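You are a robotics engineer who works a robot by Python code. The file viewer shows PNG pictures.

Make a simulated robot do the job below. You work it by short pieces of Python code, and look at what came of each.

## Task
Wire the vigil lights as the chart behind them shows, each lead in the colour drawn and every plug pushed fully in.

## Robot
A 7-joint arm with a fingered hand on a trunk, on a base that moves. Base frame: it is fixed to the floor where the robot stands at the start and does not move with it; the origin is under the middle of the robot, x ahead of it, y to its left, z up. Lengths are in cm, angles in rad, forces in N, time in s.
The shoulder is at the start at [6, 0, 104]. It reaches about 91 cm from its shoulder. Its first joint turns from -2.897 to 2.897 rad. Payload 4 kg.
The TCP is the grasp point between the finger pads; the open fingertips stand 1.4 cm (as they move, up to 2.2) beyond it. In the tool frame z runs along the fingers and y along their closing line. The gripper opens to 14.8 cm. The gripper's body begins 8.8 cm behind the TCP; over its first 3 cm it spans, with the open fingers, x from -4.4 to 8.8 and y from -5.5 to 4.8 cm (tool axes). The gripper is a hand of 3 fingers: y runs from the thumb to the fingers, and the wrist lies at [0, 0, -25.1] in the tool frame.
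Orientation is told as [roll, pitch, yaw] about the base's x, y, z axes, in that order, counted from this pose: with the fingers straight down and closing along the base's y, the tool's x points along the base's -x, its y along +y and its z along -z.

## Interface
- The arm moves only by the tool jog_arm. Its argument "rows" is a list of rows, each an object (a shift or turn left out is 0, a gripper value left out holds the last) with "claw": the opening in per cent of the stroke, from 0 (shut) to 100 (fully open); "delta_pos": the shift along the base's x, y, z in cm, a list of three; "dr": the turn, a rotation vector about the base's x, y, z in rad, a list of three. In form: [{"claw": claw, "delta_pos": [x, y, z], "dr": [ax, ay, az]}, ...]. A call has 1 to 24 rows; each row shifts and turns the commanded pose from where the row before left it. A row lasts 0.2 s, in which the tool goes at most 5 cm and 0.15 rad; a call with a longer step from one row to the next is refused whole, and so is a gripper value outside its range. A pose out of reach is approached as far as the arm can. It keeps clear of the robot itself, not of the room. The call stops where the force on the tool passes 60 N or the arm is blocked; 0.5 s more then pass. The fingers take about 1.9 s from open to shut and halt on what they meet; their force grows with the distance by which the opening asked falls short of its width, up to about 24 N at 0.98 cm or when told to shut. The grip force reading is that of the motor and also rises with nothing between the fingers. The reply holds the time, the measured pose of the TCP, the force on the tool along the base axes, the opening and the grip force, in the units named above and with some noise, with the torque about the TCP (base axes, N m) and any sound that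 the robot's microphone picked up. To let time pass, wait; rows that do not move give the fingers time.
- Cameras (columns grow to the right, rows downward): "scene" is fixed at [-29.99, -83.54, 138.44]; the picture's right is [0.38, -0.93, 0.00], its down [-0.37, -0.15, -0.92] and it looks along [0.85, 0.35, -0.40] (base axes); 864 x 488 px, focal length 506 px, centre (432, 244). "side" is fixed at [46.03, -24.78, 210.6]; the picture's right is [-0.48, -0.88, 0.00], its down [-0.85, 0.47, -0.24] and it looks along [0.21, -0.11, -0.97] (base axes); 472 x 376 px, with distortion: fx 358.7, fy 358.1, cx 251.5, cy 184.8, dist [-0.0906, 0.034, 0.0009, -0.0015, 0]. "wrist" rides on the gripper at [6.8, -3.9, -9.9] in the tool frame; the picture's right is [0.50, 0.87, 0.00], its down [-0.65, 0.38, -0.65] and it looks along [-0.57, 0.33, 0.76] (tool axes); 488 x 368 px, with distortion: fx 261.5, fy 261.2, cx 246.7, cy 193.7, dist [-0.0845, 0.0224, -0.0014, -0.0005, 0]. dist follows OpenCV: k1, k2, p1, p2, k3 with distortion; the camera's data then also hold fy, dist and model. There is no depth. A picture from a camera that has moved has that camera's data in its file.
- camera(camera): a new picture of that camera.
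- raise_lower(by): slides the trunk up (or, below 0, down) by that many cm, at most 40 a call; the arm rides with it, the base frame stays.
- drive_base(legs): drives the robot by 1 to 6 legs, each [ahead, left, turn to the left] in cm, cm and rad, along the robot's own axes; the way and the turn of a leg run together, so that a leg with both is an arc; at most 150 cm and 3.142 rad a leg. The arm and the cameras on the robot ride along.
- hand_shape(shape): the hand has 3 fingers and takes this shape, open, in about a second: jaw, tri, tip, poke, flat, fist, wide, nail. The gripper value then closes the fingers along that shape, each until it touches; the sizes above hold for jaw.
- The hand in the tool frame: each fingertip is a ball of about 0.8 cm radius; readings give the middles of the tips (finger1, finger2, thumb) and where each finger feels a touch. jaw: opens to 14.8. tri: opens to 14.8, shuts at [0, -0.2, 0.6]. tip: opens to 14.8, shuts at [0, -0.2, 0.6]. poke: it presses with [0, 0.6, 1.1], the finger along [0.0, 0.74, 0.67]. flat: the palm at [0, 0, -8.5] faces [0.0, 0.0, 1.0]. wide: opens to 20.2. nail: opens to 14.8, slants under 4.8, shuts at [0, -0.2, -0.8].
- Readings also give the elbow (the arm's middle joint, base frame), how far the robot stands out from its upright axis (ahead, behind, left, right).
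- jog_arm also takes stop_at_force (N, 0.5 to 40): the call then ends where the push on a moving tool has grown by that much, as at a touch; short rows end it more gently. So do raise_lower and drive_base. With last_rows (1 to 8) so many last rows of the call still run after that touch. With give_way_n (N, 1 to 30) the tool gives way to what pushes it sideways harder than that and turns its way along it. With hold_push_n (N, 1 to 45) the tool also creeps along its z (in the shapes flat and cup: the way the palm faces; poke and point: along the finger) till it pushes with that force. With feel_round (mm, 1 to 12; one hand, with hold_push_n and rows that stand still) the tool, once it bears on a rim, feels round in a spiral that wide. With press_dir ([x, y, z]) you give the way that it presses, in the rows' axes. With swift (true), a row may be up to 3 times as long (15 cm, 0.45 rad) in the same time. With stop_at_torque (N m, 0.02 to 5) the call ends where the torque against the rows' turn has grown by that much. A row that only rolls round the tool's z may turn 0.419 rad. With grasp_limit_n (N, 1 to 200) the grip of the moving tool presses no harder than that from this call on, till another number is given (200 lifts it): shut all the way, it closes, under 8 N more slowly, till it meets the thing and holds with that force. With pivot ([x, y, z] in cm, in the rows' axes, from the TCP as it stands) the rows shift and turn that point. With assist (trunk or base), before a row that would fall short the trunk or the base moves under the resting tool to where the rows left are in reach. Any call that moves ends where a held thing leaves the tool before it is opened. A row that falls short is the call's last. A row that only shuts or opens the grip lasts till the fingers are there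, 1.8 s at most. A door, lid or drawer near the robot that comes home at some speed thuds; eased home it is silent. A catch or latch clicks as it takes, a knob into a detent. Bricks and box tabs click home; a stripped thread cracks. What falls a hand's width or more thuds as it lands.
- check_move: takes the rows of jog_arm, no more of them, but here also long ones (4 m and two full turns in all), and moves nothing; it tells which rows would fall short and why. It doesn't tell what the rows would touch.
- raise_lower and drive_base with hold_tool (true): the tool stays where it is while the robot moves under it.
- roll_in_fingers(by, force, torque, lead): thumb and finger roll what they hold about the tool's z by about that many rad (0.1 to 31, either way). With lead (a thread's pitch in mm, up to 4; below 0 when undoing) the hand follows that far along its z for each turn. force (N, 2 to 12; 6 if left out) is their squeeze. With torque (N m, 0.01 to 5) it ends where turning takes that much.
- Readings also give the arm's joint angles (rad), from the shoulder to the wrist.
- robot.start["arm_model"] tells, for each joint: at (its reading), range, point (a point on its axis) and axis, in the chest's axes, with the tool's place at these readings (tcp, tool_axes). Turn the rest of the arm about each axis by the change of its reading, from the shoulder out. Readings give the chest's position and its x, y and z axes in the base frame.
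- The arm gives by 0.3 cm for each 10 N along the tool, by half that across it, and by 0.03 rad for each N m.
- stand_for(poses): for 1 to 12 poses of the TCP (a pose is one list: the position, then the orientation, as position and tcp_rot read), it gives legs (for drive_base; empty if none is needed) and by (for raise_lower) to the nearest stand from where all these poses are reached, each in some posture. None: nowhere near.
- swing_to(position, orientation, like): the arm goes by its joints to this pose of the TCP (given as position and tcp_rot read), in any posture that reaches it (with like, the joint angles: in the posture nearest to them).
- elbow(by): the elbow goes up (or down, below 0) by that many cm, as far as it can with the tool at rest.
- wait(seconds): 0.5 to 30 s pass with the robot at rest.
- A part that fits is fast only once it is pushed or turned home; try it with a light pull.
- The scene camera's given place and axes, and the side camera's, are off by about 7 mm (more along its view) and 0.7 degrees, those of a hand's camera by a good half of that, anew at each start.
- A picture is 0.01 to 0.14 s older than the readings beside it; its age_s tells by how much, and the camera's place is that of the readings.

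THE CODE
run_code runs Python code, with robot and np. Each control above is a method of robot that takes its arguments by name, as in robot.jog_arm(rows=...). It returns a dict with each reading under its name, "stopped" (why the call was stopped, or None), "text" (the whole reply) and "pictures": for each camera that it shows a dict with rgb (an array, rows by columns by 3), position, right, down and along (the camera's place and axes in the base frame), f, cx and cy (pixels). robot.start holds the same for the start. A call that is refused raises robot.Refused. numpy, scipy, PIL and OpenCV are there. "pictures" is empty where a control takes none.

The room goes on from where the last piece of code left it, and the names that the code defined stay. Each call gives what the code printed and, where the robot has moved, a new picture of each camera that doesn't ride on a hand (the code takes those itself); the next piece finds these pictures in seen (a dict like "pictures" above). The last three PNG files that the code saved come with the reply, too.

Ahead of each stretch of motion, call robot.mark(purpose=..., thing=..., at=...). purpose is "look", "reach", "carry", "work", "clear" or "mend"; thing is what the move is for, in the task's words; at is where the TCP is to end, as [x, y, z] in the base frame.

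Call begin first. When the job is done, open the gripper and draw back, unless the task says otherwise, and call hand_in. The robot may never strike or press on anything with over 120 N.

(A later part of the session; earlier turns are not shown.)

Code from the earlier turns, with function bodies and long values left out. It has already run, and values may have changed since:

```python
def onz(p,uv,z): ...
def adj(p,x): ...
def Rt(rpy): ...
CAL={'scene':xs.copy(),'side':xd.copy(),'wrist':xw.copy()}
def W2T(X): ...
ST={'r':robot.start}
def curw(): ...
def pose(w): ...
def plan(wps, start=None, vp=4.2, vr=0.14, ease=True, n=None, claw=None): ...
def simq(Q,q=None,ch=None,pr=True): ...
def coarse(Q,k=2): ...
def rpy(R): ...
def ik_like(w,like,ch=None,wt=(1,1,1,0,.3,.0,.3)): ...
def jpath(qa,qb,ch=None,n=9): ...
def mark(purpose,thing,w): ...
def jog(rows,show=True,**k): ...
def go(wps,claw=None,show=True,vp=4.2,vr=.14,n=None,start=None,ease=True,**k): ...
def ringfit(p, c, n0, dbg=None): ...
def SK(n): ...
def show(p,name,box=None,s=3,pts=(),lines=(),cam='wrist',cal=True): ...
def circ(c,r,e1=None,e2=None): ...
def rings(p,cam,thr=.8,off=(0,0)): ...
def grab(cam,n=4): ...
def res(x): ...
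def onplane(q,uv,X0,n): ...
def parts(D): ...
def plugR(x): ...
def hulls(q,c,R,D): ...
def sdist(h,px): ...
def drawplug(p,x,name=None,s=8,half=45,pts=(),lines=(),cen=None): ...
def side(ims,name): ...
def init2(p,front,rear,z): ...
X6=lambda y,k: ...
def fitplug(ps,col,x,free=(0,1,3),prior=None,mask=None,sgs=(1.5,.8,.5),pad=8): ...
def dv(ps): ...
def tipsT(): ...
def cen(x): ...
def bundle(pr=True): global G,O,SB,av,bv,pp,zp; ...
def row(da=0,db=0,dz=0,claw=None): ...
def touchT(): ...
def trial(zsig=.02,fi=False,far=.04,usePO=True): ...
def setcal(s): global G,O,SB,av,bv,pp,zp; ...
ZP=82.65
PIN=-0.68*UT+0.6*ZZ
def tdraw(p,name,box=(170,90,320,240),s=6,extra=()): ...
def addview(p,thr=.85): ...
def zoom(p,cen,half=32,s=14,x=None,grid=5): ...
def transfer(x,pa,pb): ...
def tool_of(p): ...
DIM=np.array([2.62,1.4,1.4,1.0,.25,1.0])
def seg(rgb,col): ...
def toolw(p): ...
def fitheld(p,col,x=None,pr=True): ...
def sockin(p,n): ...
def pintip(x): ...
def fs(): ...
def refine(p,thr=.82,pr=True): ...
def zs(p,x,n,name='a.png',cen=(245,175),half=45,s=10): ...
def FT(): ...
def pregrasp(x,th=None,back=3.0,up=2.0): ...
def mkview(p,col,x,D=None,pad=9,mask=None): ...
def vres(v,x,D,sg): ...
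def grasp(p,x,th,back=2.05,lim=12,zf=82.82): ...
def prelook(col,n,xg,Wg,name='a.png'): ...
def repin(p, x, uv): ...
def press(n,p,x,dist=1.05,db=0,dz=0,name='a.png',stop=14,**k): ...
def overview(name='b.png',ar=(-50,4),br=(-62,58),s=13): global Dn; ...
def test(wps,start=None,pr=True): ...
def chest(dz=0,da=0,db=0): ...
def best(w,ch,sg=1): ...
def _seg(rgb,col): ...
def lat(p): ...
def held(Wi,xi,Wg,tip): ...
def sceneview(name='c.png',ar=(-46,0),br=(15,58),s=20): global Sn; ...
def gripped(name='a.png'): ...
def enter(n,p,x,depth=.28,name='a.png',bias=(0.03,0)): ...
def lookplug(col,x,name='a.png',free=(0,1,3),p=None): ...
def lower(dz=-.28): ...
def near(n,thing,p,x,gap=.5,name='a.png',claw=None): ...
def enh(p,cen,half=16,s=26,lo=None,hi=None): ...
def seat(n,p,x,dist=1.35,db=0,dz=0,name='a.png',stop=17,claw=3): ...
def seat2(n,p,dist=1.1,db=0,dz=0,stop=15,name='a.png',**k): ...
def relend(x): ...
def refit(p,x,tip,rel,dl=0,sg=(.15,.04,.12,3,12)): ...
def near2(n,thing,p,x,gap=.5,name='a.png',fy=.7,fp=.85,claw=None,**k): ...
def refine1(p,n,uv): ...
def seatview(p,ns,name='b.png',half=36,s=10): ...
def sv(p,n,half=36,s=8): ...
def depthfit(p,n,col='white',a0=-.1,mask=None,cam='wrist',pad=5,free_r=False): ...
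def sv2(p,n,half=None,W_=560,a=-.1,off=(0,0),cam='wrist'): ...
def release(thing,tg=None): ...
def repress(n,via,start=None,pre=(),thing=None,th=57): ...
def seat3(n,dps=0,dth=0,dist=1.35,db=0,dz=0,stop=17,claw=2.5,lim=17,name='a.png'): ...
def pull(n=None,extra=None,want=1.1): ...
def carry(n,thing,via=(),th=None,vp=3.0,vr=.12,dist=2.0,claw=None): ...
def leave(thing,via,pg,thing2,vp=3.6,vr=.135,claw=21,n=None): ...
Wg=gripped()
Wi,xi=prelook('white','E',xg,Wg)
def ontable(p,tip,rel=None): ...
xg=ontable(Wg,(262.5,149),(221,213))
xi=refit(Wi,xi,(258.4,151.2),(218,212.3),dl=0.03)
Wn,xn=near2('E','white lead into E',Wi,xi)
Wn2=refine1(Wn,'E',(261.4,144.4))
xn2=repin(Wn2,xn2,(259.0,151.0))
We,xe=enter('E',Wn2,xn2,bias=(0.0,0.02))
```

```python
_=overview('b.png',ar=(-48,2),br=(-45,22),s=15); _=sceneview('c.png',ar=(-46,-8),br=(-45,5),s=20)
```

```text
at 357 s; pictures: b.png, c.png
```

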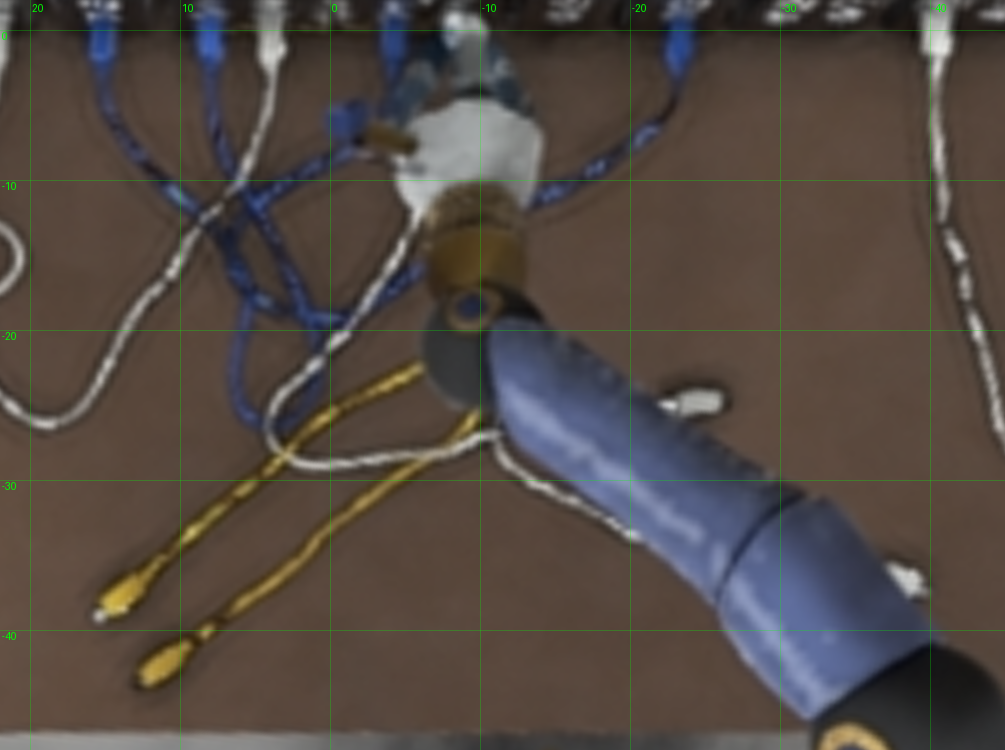

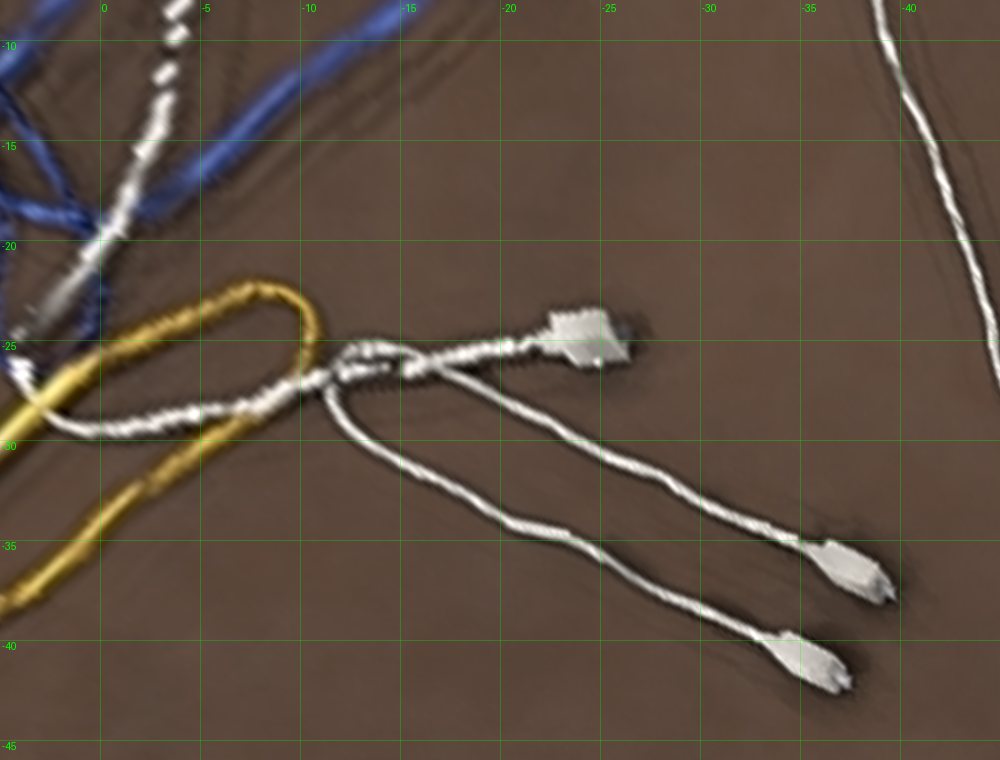

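```python
ps=-84; xp=np.array([*(np.array([-24.9,-24.6])+1.3*dv(ps)),ZP,ps,0,0]); pg=pregrasp(xp,53.5,back=2.5); print(np.round(pg,1))
via=[(-11,-10,90.5,-18,55.5),(-22,-17.5,89,-65,54)]
ST['psi']=curw()[3]; rows,Q=plan(via+[pg]); t=robot.check_move(rows=coarse(Q,1))['text'].split('fingertips')[0]; print(t,simq(Q,pr=False).round(2))
if 'every row' in t:
    leave('white lead into E',via,pg,'white lead, plug for 4 IN',n='E',vp=3.4); Wp,xp=lookplug('white',xp)
```

```text
[-25.2 -21.4  84.9 -84.   53.5]
every row is in reach
 [-0.01  1.02  0.69  1.53  1.82 -1.67  0.52]
t 361.7 stop None | pinch [-25.07 -21.24  84.75] psi -84.4 th 53.4 roll 0.2 | F(abz) [ 0.6 -1.   0.2] w 3.07 gf 0.1 q [-0.02  1.02  0.68  1.51  1.82 -1.67  0.51]
   joints allow a turn about the tool's z of [2.618, -3.491]
plug [-25.04 -25.75  82.65 -86.26   0.     0.  ] rms 0.24 tool(cam) [-25.11 -21.24  84.87 -84.43  53.48   0.21] read [-25.07 -21.24  84.75 -84.44  53.36   0.22]
model pin px [261.8 133.9] relief end px [224.1 180.8]
at 362 s; pictures: scene, side, c.png, a.png
```

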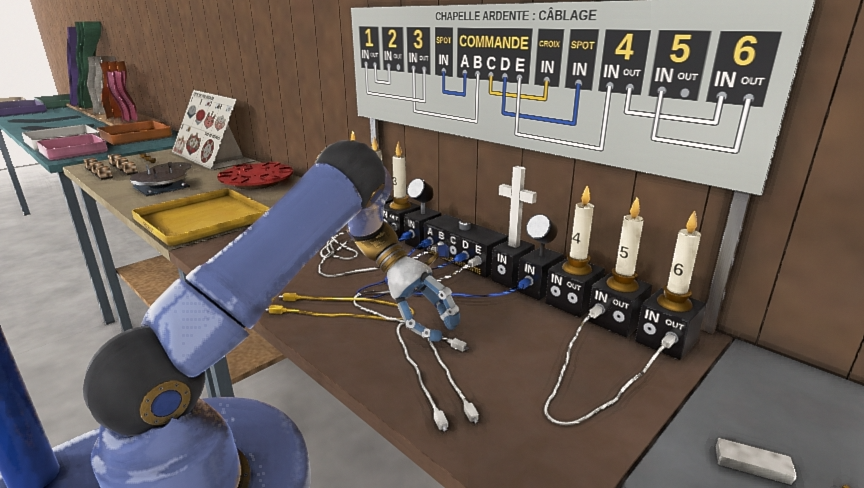

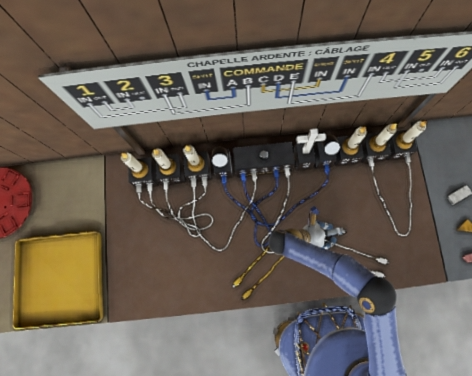

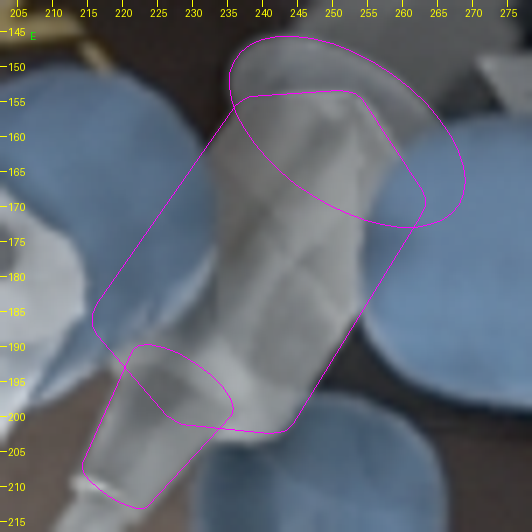

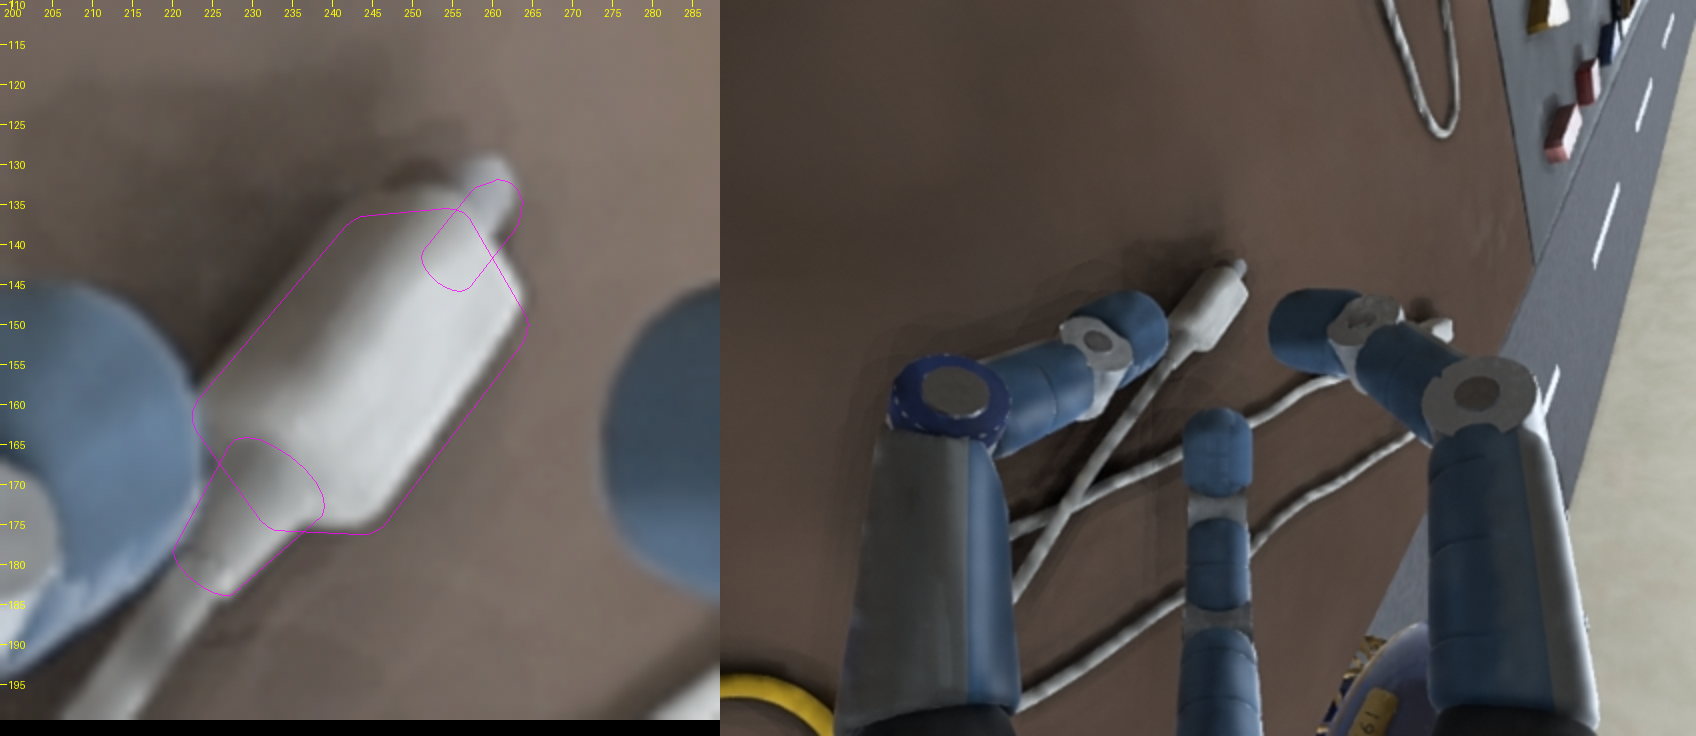

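```python
xp=ontable(Wp,(260.8,130.8),(224,180.5)); print(xp.round(2)); xp[3]=-84
grasp(Wp,xp,53.5,back=2.0,zf=82.75); Wg=gripped(); enh(Wg,(238,185),45,9).save('b.png'); print(toolw(Wg).round(2))
```

```text
pin from pinch: along 5.51 left -0.14 down 2.16 yaw 0.7
[-24.83 -25.74  82.71 -83.75   0.     0.  ]
t 364.4 stop None | pinch [-24.93 -23.86  82.98] psi -83.8 th 53.4 roll 0.2 | F(abz) [-1.3  0.5  0.6] w 1.31 gf 7.9 q [ 0.02  1.02  0.66  1.56  1.79 -1.61  0.53]
   mean force [0.05, 0.1, 0.27]
   touch [[0.03, 0.45, 0.93], [-0.78, 0.4, 0.55], [-0.14, -0.92, 0.53]]
   joints allow a turn about the tool's z of [2.443, -3.491]
   t 364.4 w 1.31 gf 7.9 r [0.66 1.36 1.34] z [0.07 0.48 0.65] tipz [84.36 83.28 82.92] touch [[-25.21, -24.71, 83.53], [-25.65, -24.02, 83.17], [-24.2, -23.78, 83.1]] mF [0.05, 0.1, 0.27]
[0.  0.1 0.3]
model pin px [263.7 151.8] relief end px [220.5 212.2]
[-25.01 -23.76  82.91 -83.93  53.45   0.16]
at 364 s; pictures: scene, side, a.png, b.png
```

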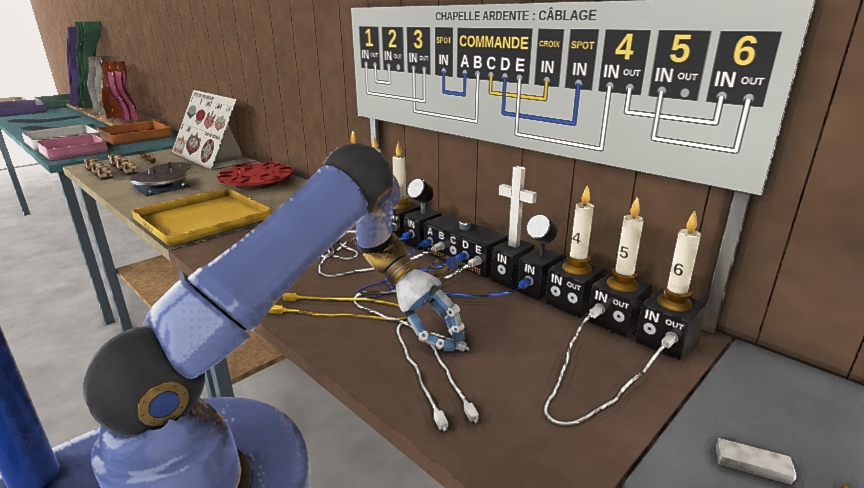

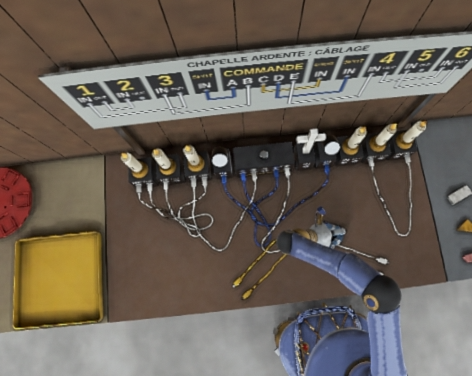

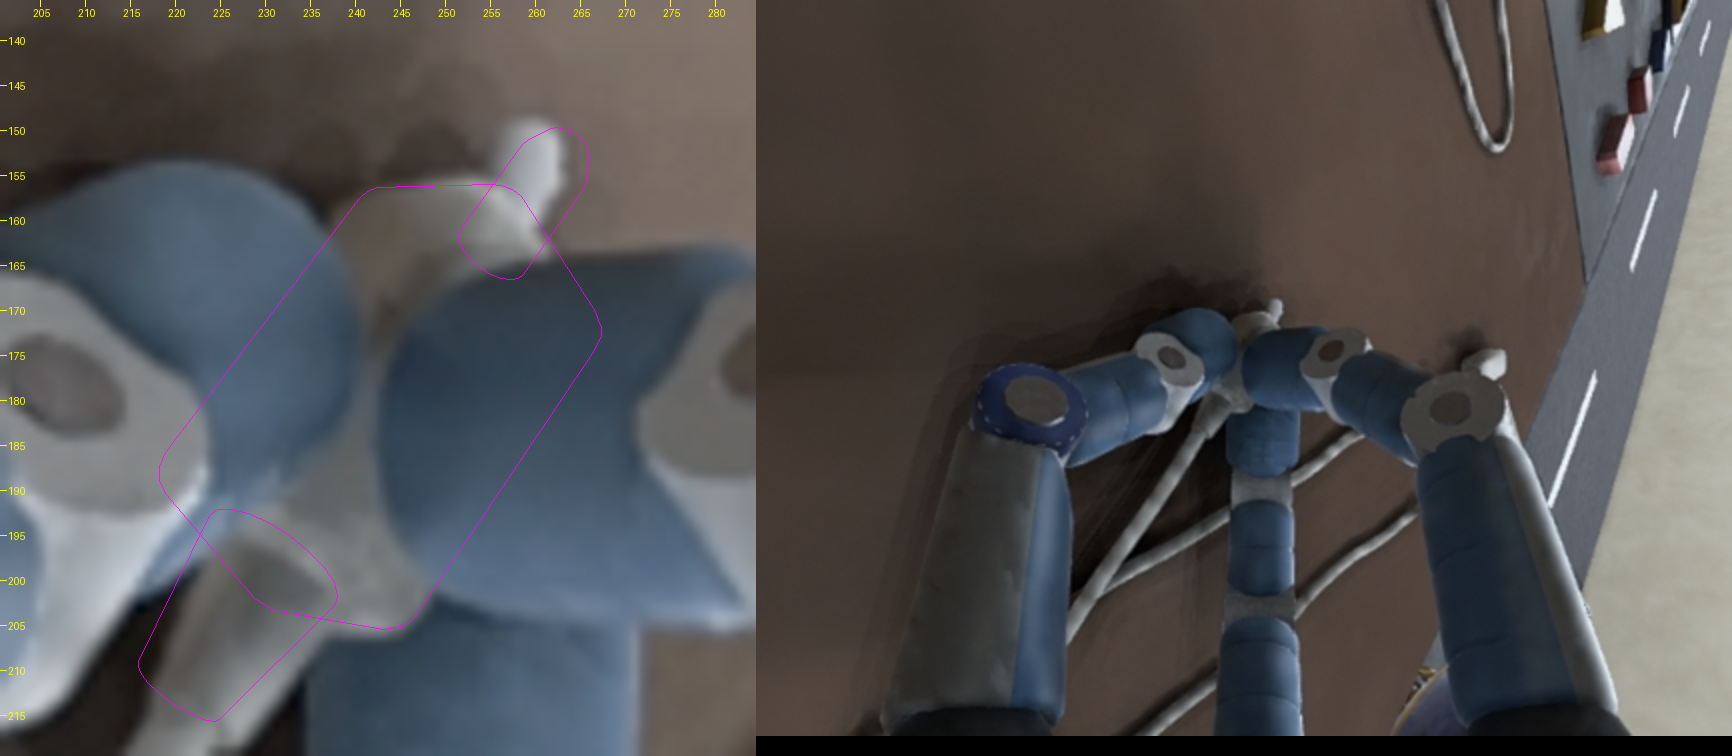

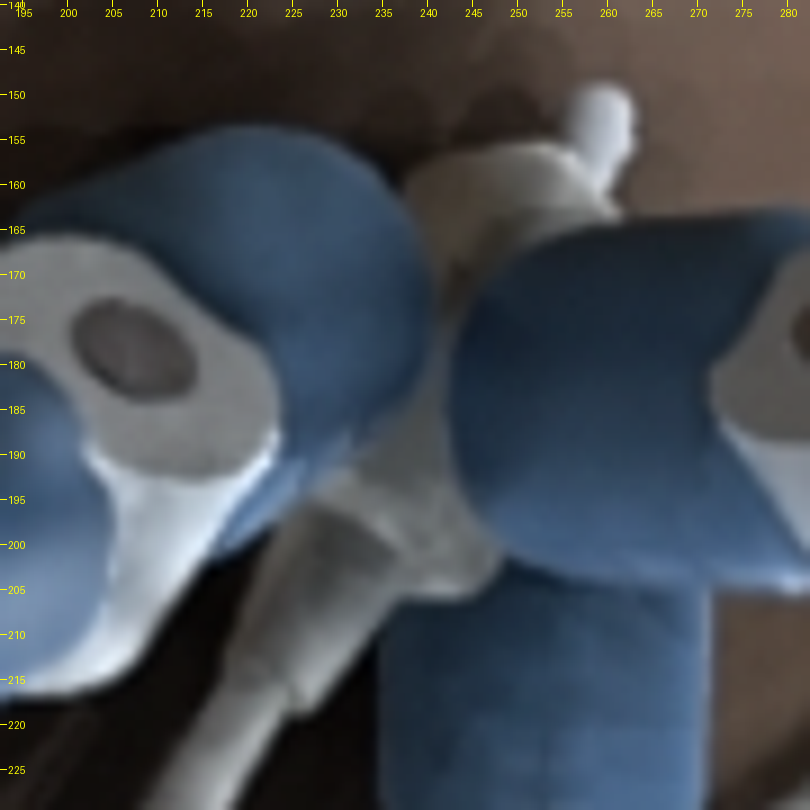

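```python
xg=ontable(Wg,(260.5,150.5),(222,215.3)); print(xg.round(2))
w=curw()
carry('4I','white lead, plug for 4 IN',via=[(w[0]+1.3,w[1]-1.0,85.5,-76,53.6),(-12,-29,87,-24,56)],th=57.5,vp=2.6,vr=.11,claw=3.5)
Wi,xi=prelook('white','4I',xg,Wg)
```

```text
down by pose 0.29, by touch 0.20
pin from pinch: along 2.98 left 0.26 down 0.24 yaw 5.5
[-24.63 -25.71  82.67 -78.4    0.     0.  ]
t 368.7 stop None | pinch [ -5.38 -29.33  86.39] psi 0.1 th 57.8 roll -0.3 | F(abz) [-0.7  0.  -1.1] w 1.32 gf 11.4 q [ 0.59  0.92  0.69  1.73  0.41 -0.44  0.14]
   mean force [0.68, 0.37, 0.36]
   touch [[-0.37, 0.1, 0.73], [-0.91, 0.27, 0.5], [-0.19, -0.88, 0.45]]
   joints allow a turn about the tool's z of [4.363, -6.283]
   t 368.7 w 1.32 gf 11.4 r [0.23 1.4  1.39] z [-0.03  0.46  0.47] tipz [87.5  86.45 86.47] touch [[-5.05, -29.6, 86.67], [-5.45, -30.02, 86.47], [-5.47, -28.67, 86.53]] mF [0.68, 0.37, 0.36]
refine ['4I'] [0.05 0.04 0.03] res 0.10
as gripped [ -3.24 -29.27  86.38   5.63   4.38  -0.89] pin [ -2.25 -29.17  86.46] socket -29.22 85.95 pin px [260.5 150.5]
at 369 s; pictures: scene, side, a.png
```

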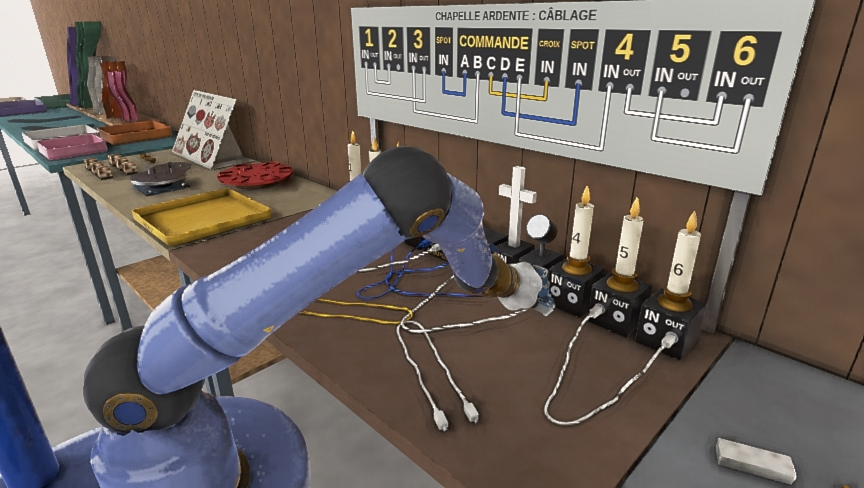

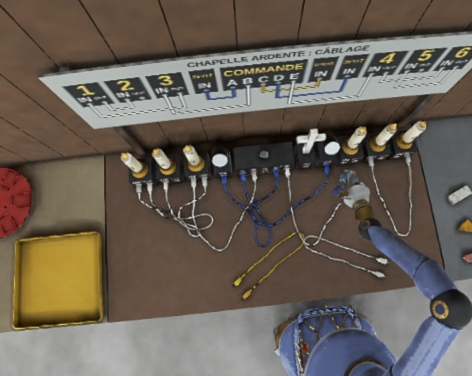

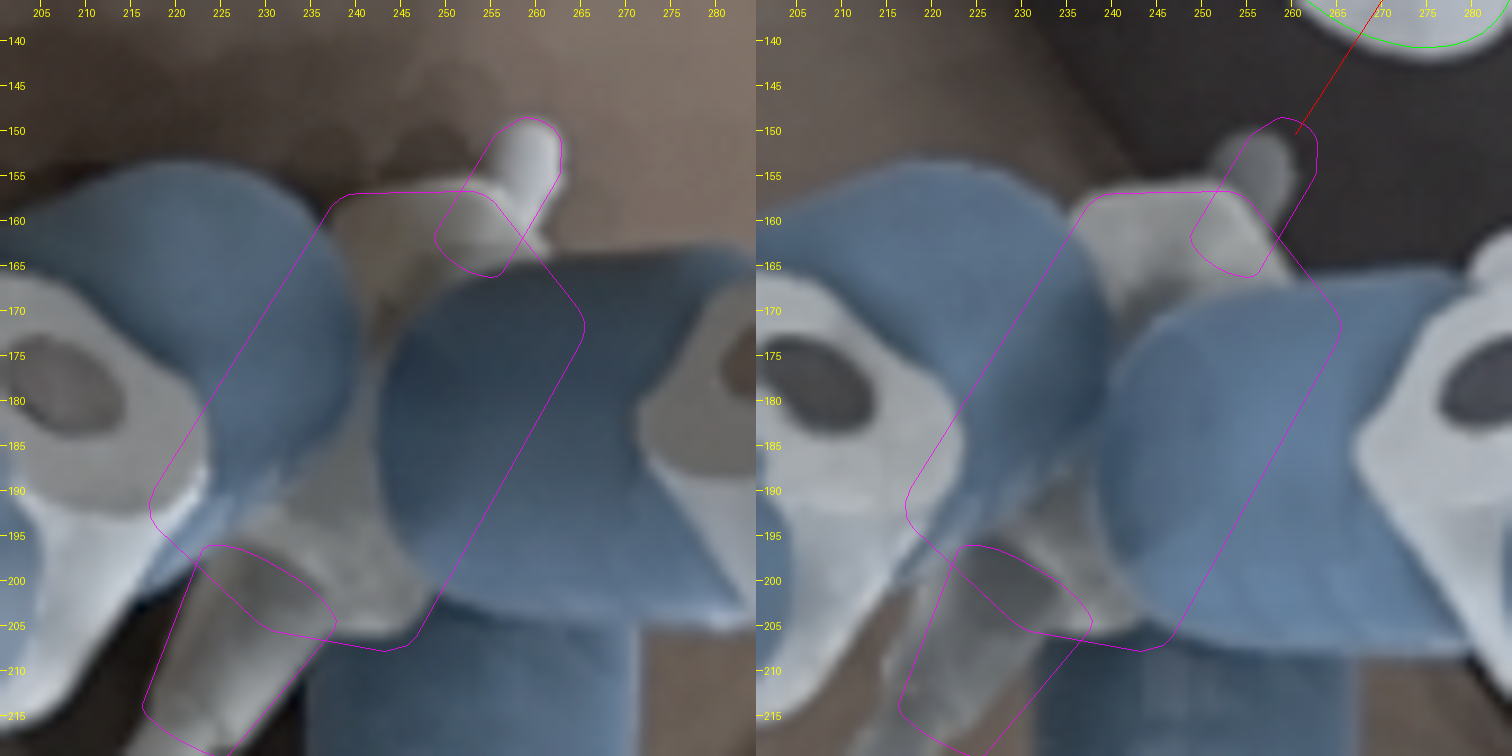

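```python
print(lat(Wi)-lat(Wg)); xi=refit(Wi,xi,(257.4,152),(218.3,214.3),dl=0.0)
Wn,xn=near2('4I','white lead into 4 IN',Wi,xi); enh(Wn,(258,150),18,22).save('b.png')
```

```text
0.0441025403784438
change slide/lat/up/yaw/pitch [ 0.02  0.03 -0.2  -3.08 -2.79] pose [ -3.19 -29.35  86.09   2.55   1.6   -0.89] pin [ -2.19 -29.3   86.11] +- [0.04 0.04 0.06] from pinch [ 3.04  0.13 -0.35] res [ 0.2 -0.1  0.5  0.6]
shift [ 1.7   0.18 -0.1 ] turn -1.8 -1.4
t 370.1 stop None | pinch [ -3.54 -29.31  86.28] psi -1.6 th 56.4 roll -0.2 | F(abz) [0.9 0.7 0.4] w 1.32 gf 13.0 q [ 0.5   0.92  0.6   1.64  0.54 -0.38  0.1 ]
   touch [[-0.27, 0.06, 0.61], [-0.91, 0.35, 0.53], [-0.23, -0.93, 0.47]]
   joints allow a turn about the tool's z of [4.363, -6.283]
   t 370.1 w 1.32 gf 13.0 r [0.23 1.4  1.39] z [-0.03  0.46  0.47] tipz [87.39 86.33 86.36] touch [[-3.27, -29.5, 86.67], [-3.58, -30.07, 86.38], [-3.62, -28.62, 86.36]] mF None
plug [ -1.62 -29.18  85.96   0.85   0.    -0.81] pin [ -0.62 -29.17  85.96] socket -29.22 85.95 pin px [257.5 152. ] rel px [218.7 214.8]
at 370 s; pictures: scene, side, a.png, b.png
```

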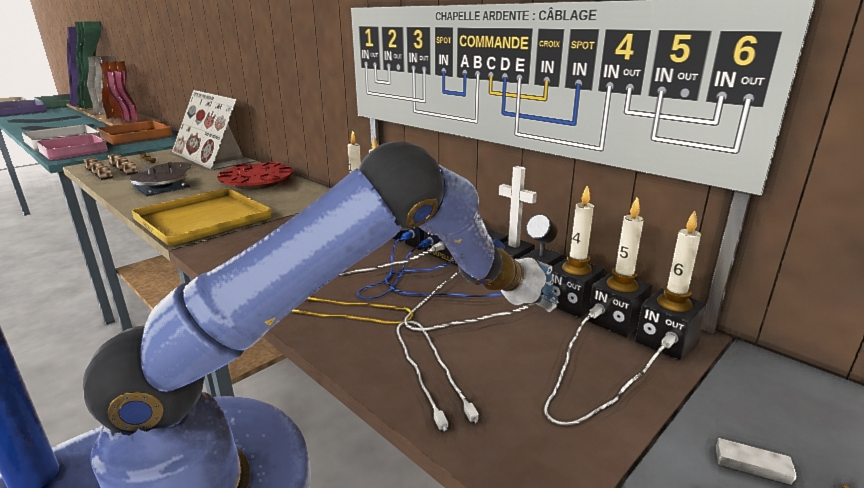

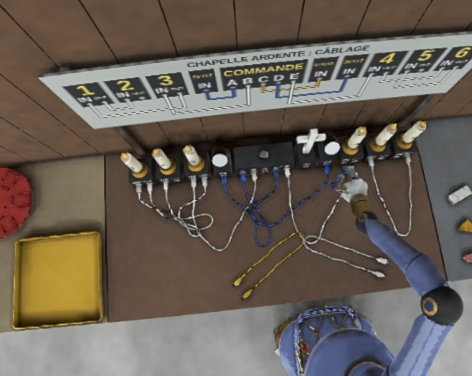

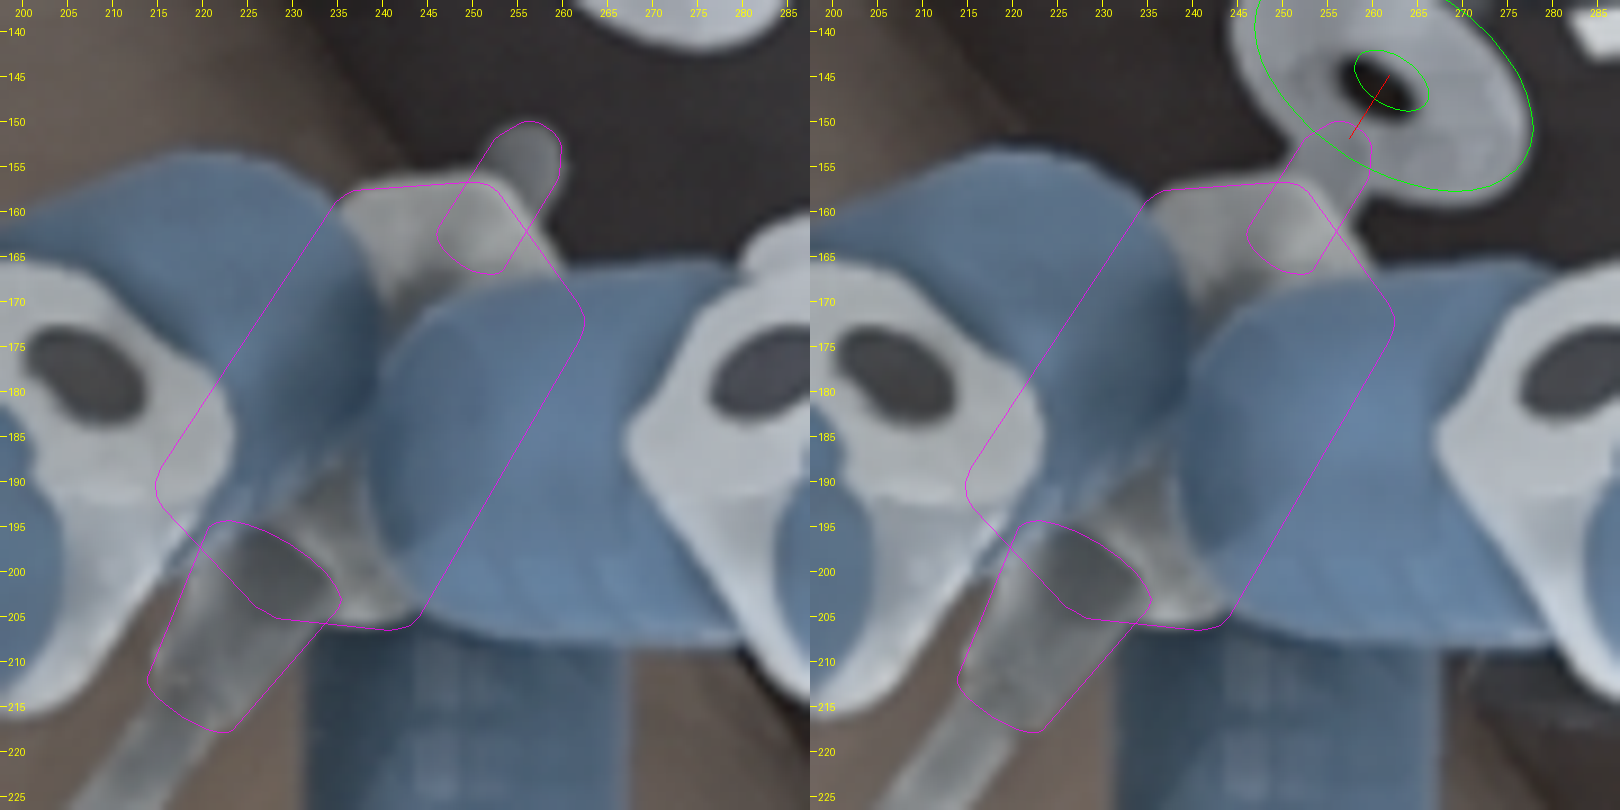

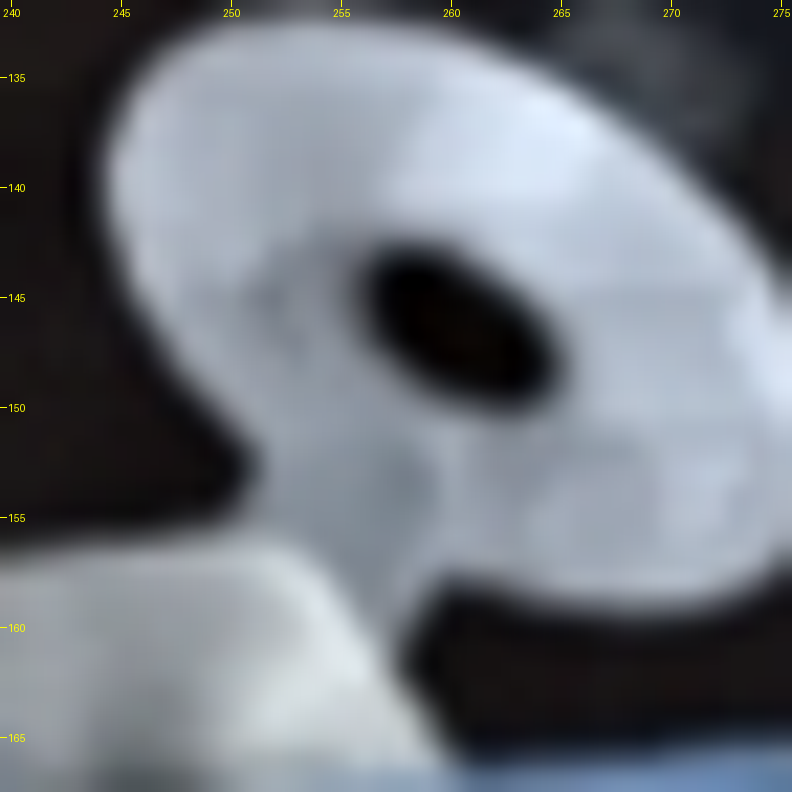

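```python
Wn2=refine1(Wn,'4I',(260.4,146.4)); xn2=transfer(xi,Wi,Wn2); xn2=repin(Wn2,xn2,(257.6,152.0)); print(toolw(Wn2).round(2),curw().round(2))
We,xe=enter('4I',Wn2,xn2,bias=(0.02,0.03)); side([enh(We,(256,154),18,22)],'b.png'); depthfit(Wn2,'SR').save('c.png')
```

```text
refine1 [ 0.07 -0.01  0.07]
[ -3.57 -29.22  86.48  -1.61  56.34  -0.31] [ -3.54 -29.31  86.28  -1.59  56.4   -0.22]
shift [ 0.54 -0.02 -0.08]
t 372.1 stop None | pinch [ -2.99 -29.19  86.48] psi -1.6 th 56.4 roll -0.2 | F(abz) [-3.1  1.2  0.8] w 1.3 gf 11.7 q [ 0.48  0.93  0.58  1.61  0.55 -0.36  0.09]
   mean force [-2.36, 1.34, 0.25]
   touch [[-0.31, -0.05, 0.63], [-0.85, 0.32, 0.53], [-0.2, -0.97, 0.54]]
   joints allow a turn about the tool's z of [4.363, -6.283]
   t 372.1 w 1.3 gf 11.7 r [0.29 1.4  1.39] z [-0.02  0.46  0.47] tipz [87.62 86.53 86.56] touch [[-2.76, -29.31, 86.79], [-3.01, -29.89, 86.61], [-3.01, -28.45, 86.53]] mF [-2.36, 1.34, 0.25]
F [-2.7  0.3  0.2]
pin [ -0.01 -29.15  85.83]
SR front a -0.22 shift [-0.2 -0.9] yaw/pitch/roll [-0.2  0.  -0.8] R 1.116
at 372 s; pictures: scene, side, a.png, b.png, c.png
```

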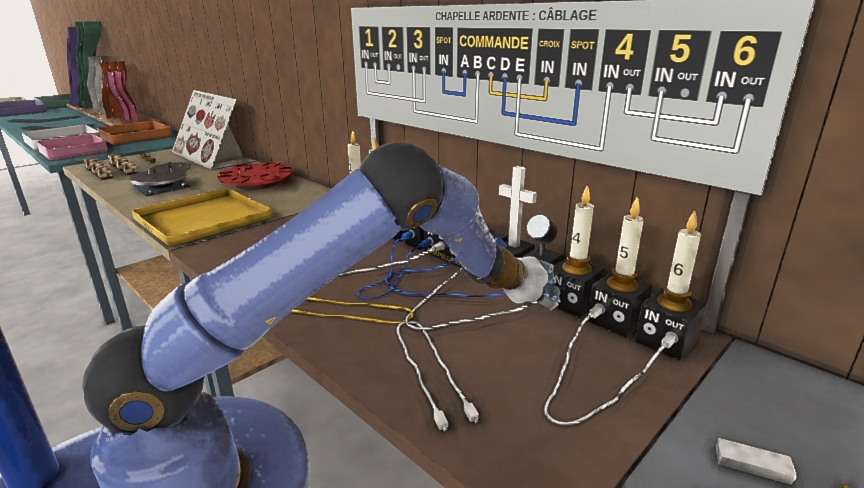

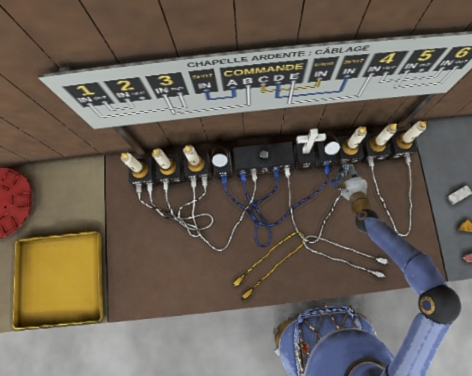

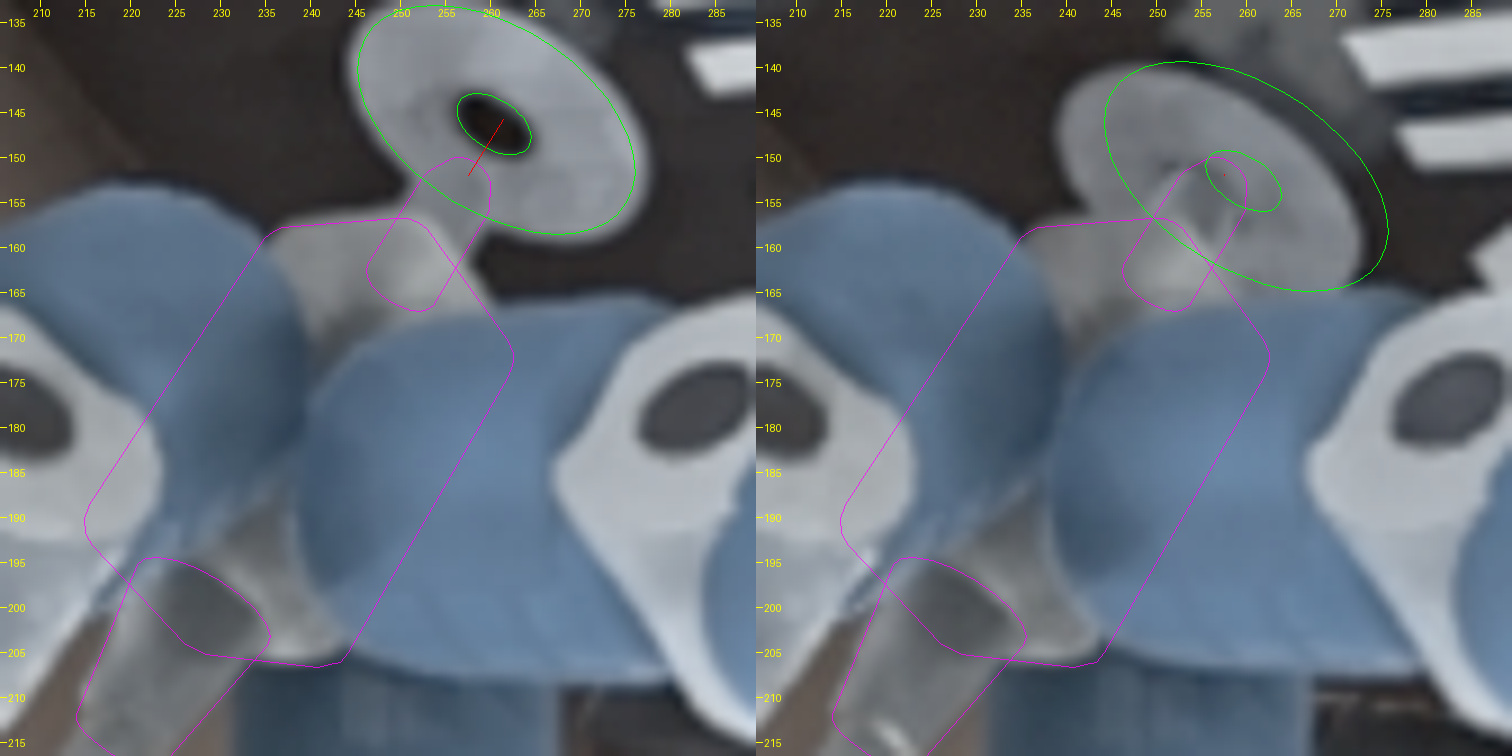

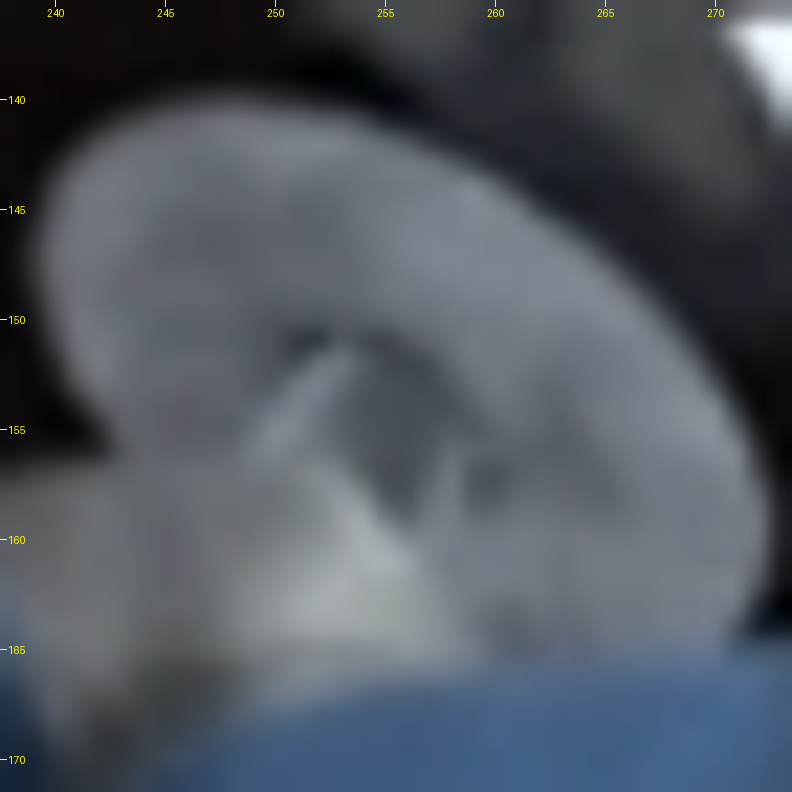

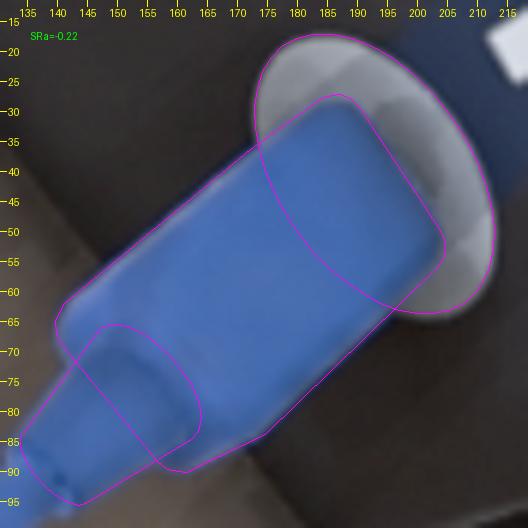

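```python
Ws=seat3('4I',dist=1.45,dz=.0,db=.02,claw=1.2)
```

```text
t 375.8 stop None | pinch [ -2.02 -29.35  86.41] psi -1.5 th 56.2 roll -0.2 | F(abz) [-14.9   0.    2.9] w 1.44 gf 16.9 q [ 0.45  0.94  0.55  1.56  0.58 -0.33  0.08]
   mean force [-13.73, 5.77, 2.81]
   touch [[-0.15, -0.27, 0.68], [-0.97, 0.26, 0.53], [-0.14, -0.97, 0.53]]
   joints allow a turn about the tool's z of [4.538, -6.283]
   heard snap
   t 375.8 w 1.44 gf 16.9 r [0.09 1.36 1.39] z [-0.22  0.48  0.47] tipz [87.51 86.41 86.49] touch [[-1.71, -29.2, 86.71], [-2.11, -30.06, 86.43], [-2.01, -28.58, 86.51]] mF [-13.73, 5.77, 2.81]
F [-14.9  -0.    2.8] heard snap
pull [0.6 1.2 1.6] [2.7 2.4 1.2] None [ -2.16 -29.25  86.18  -1.52  56.6   -0.25]
at 378 s; pictures: scene, side, a.png
```

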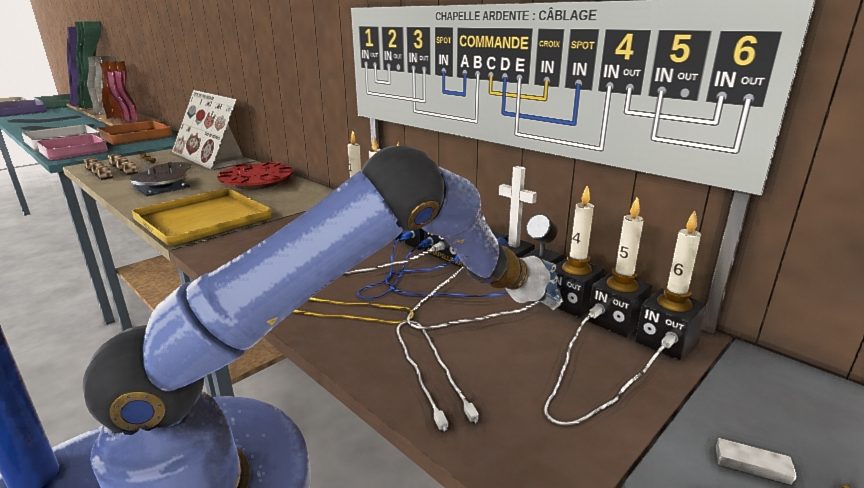

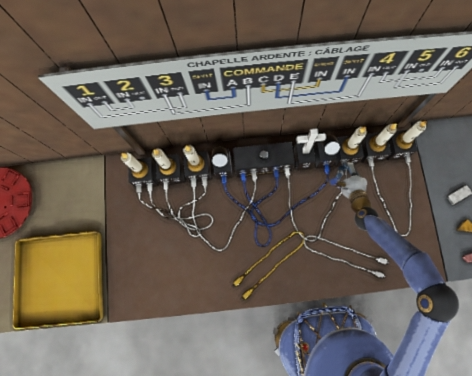

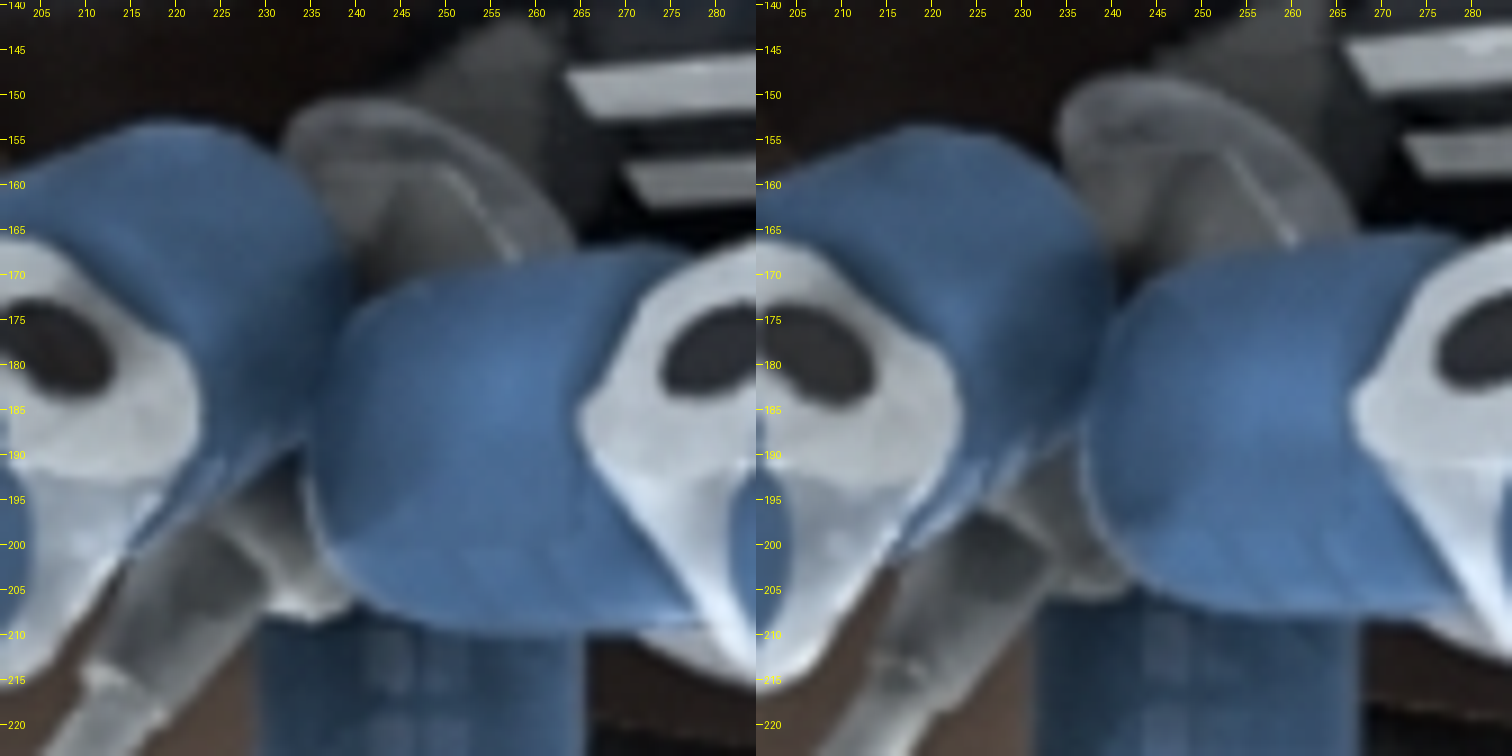

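```python
_=overview('b.png',ar=(-48,2),br=(-58,22),s=15); _=sceneview('c.png',ar=(-46,-14),br=(-50,-5),s=22)
```

```text
at 378 s; pictures: b.png, c.png
```

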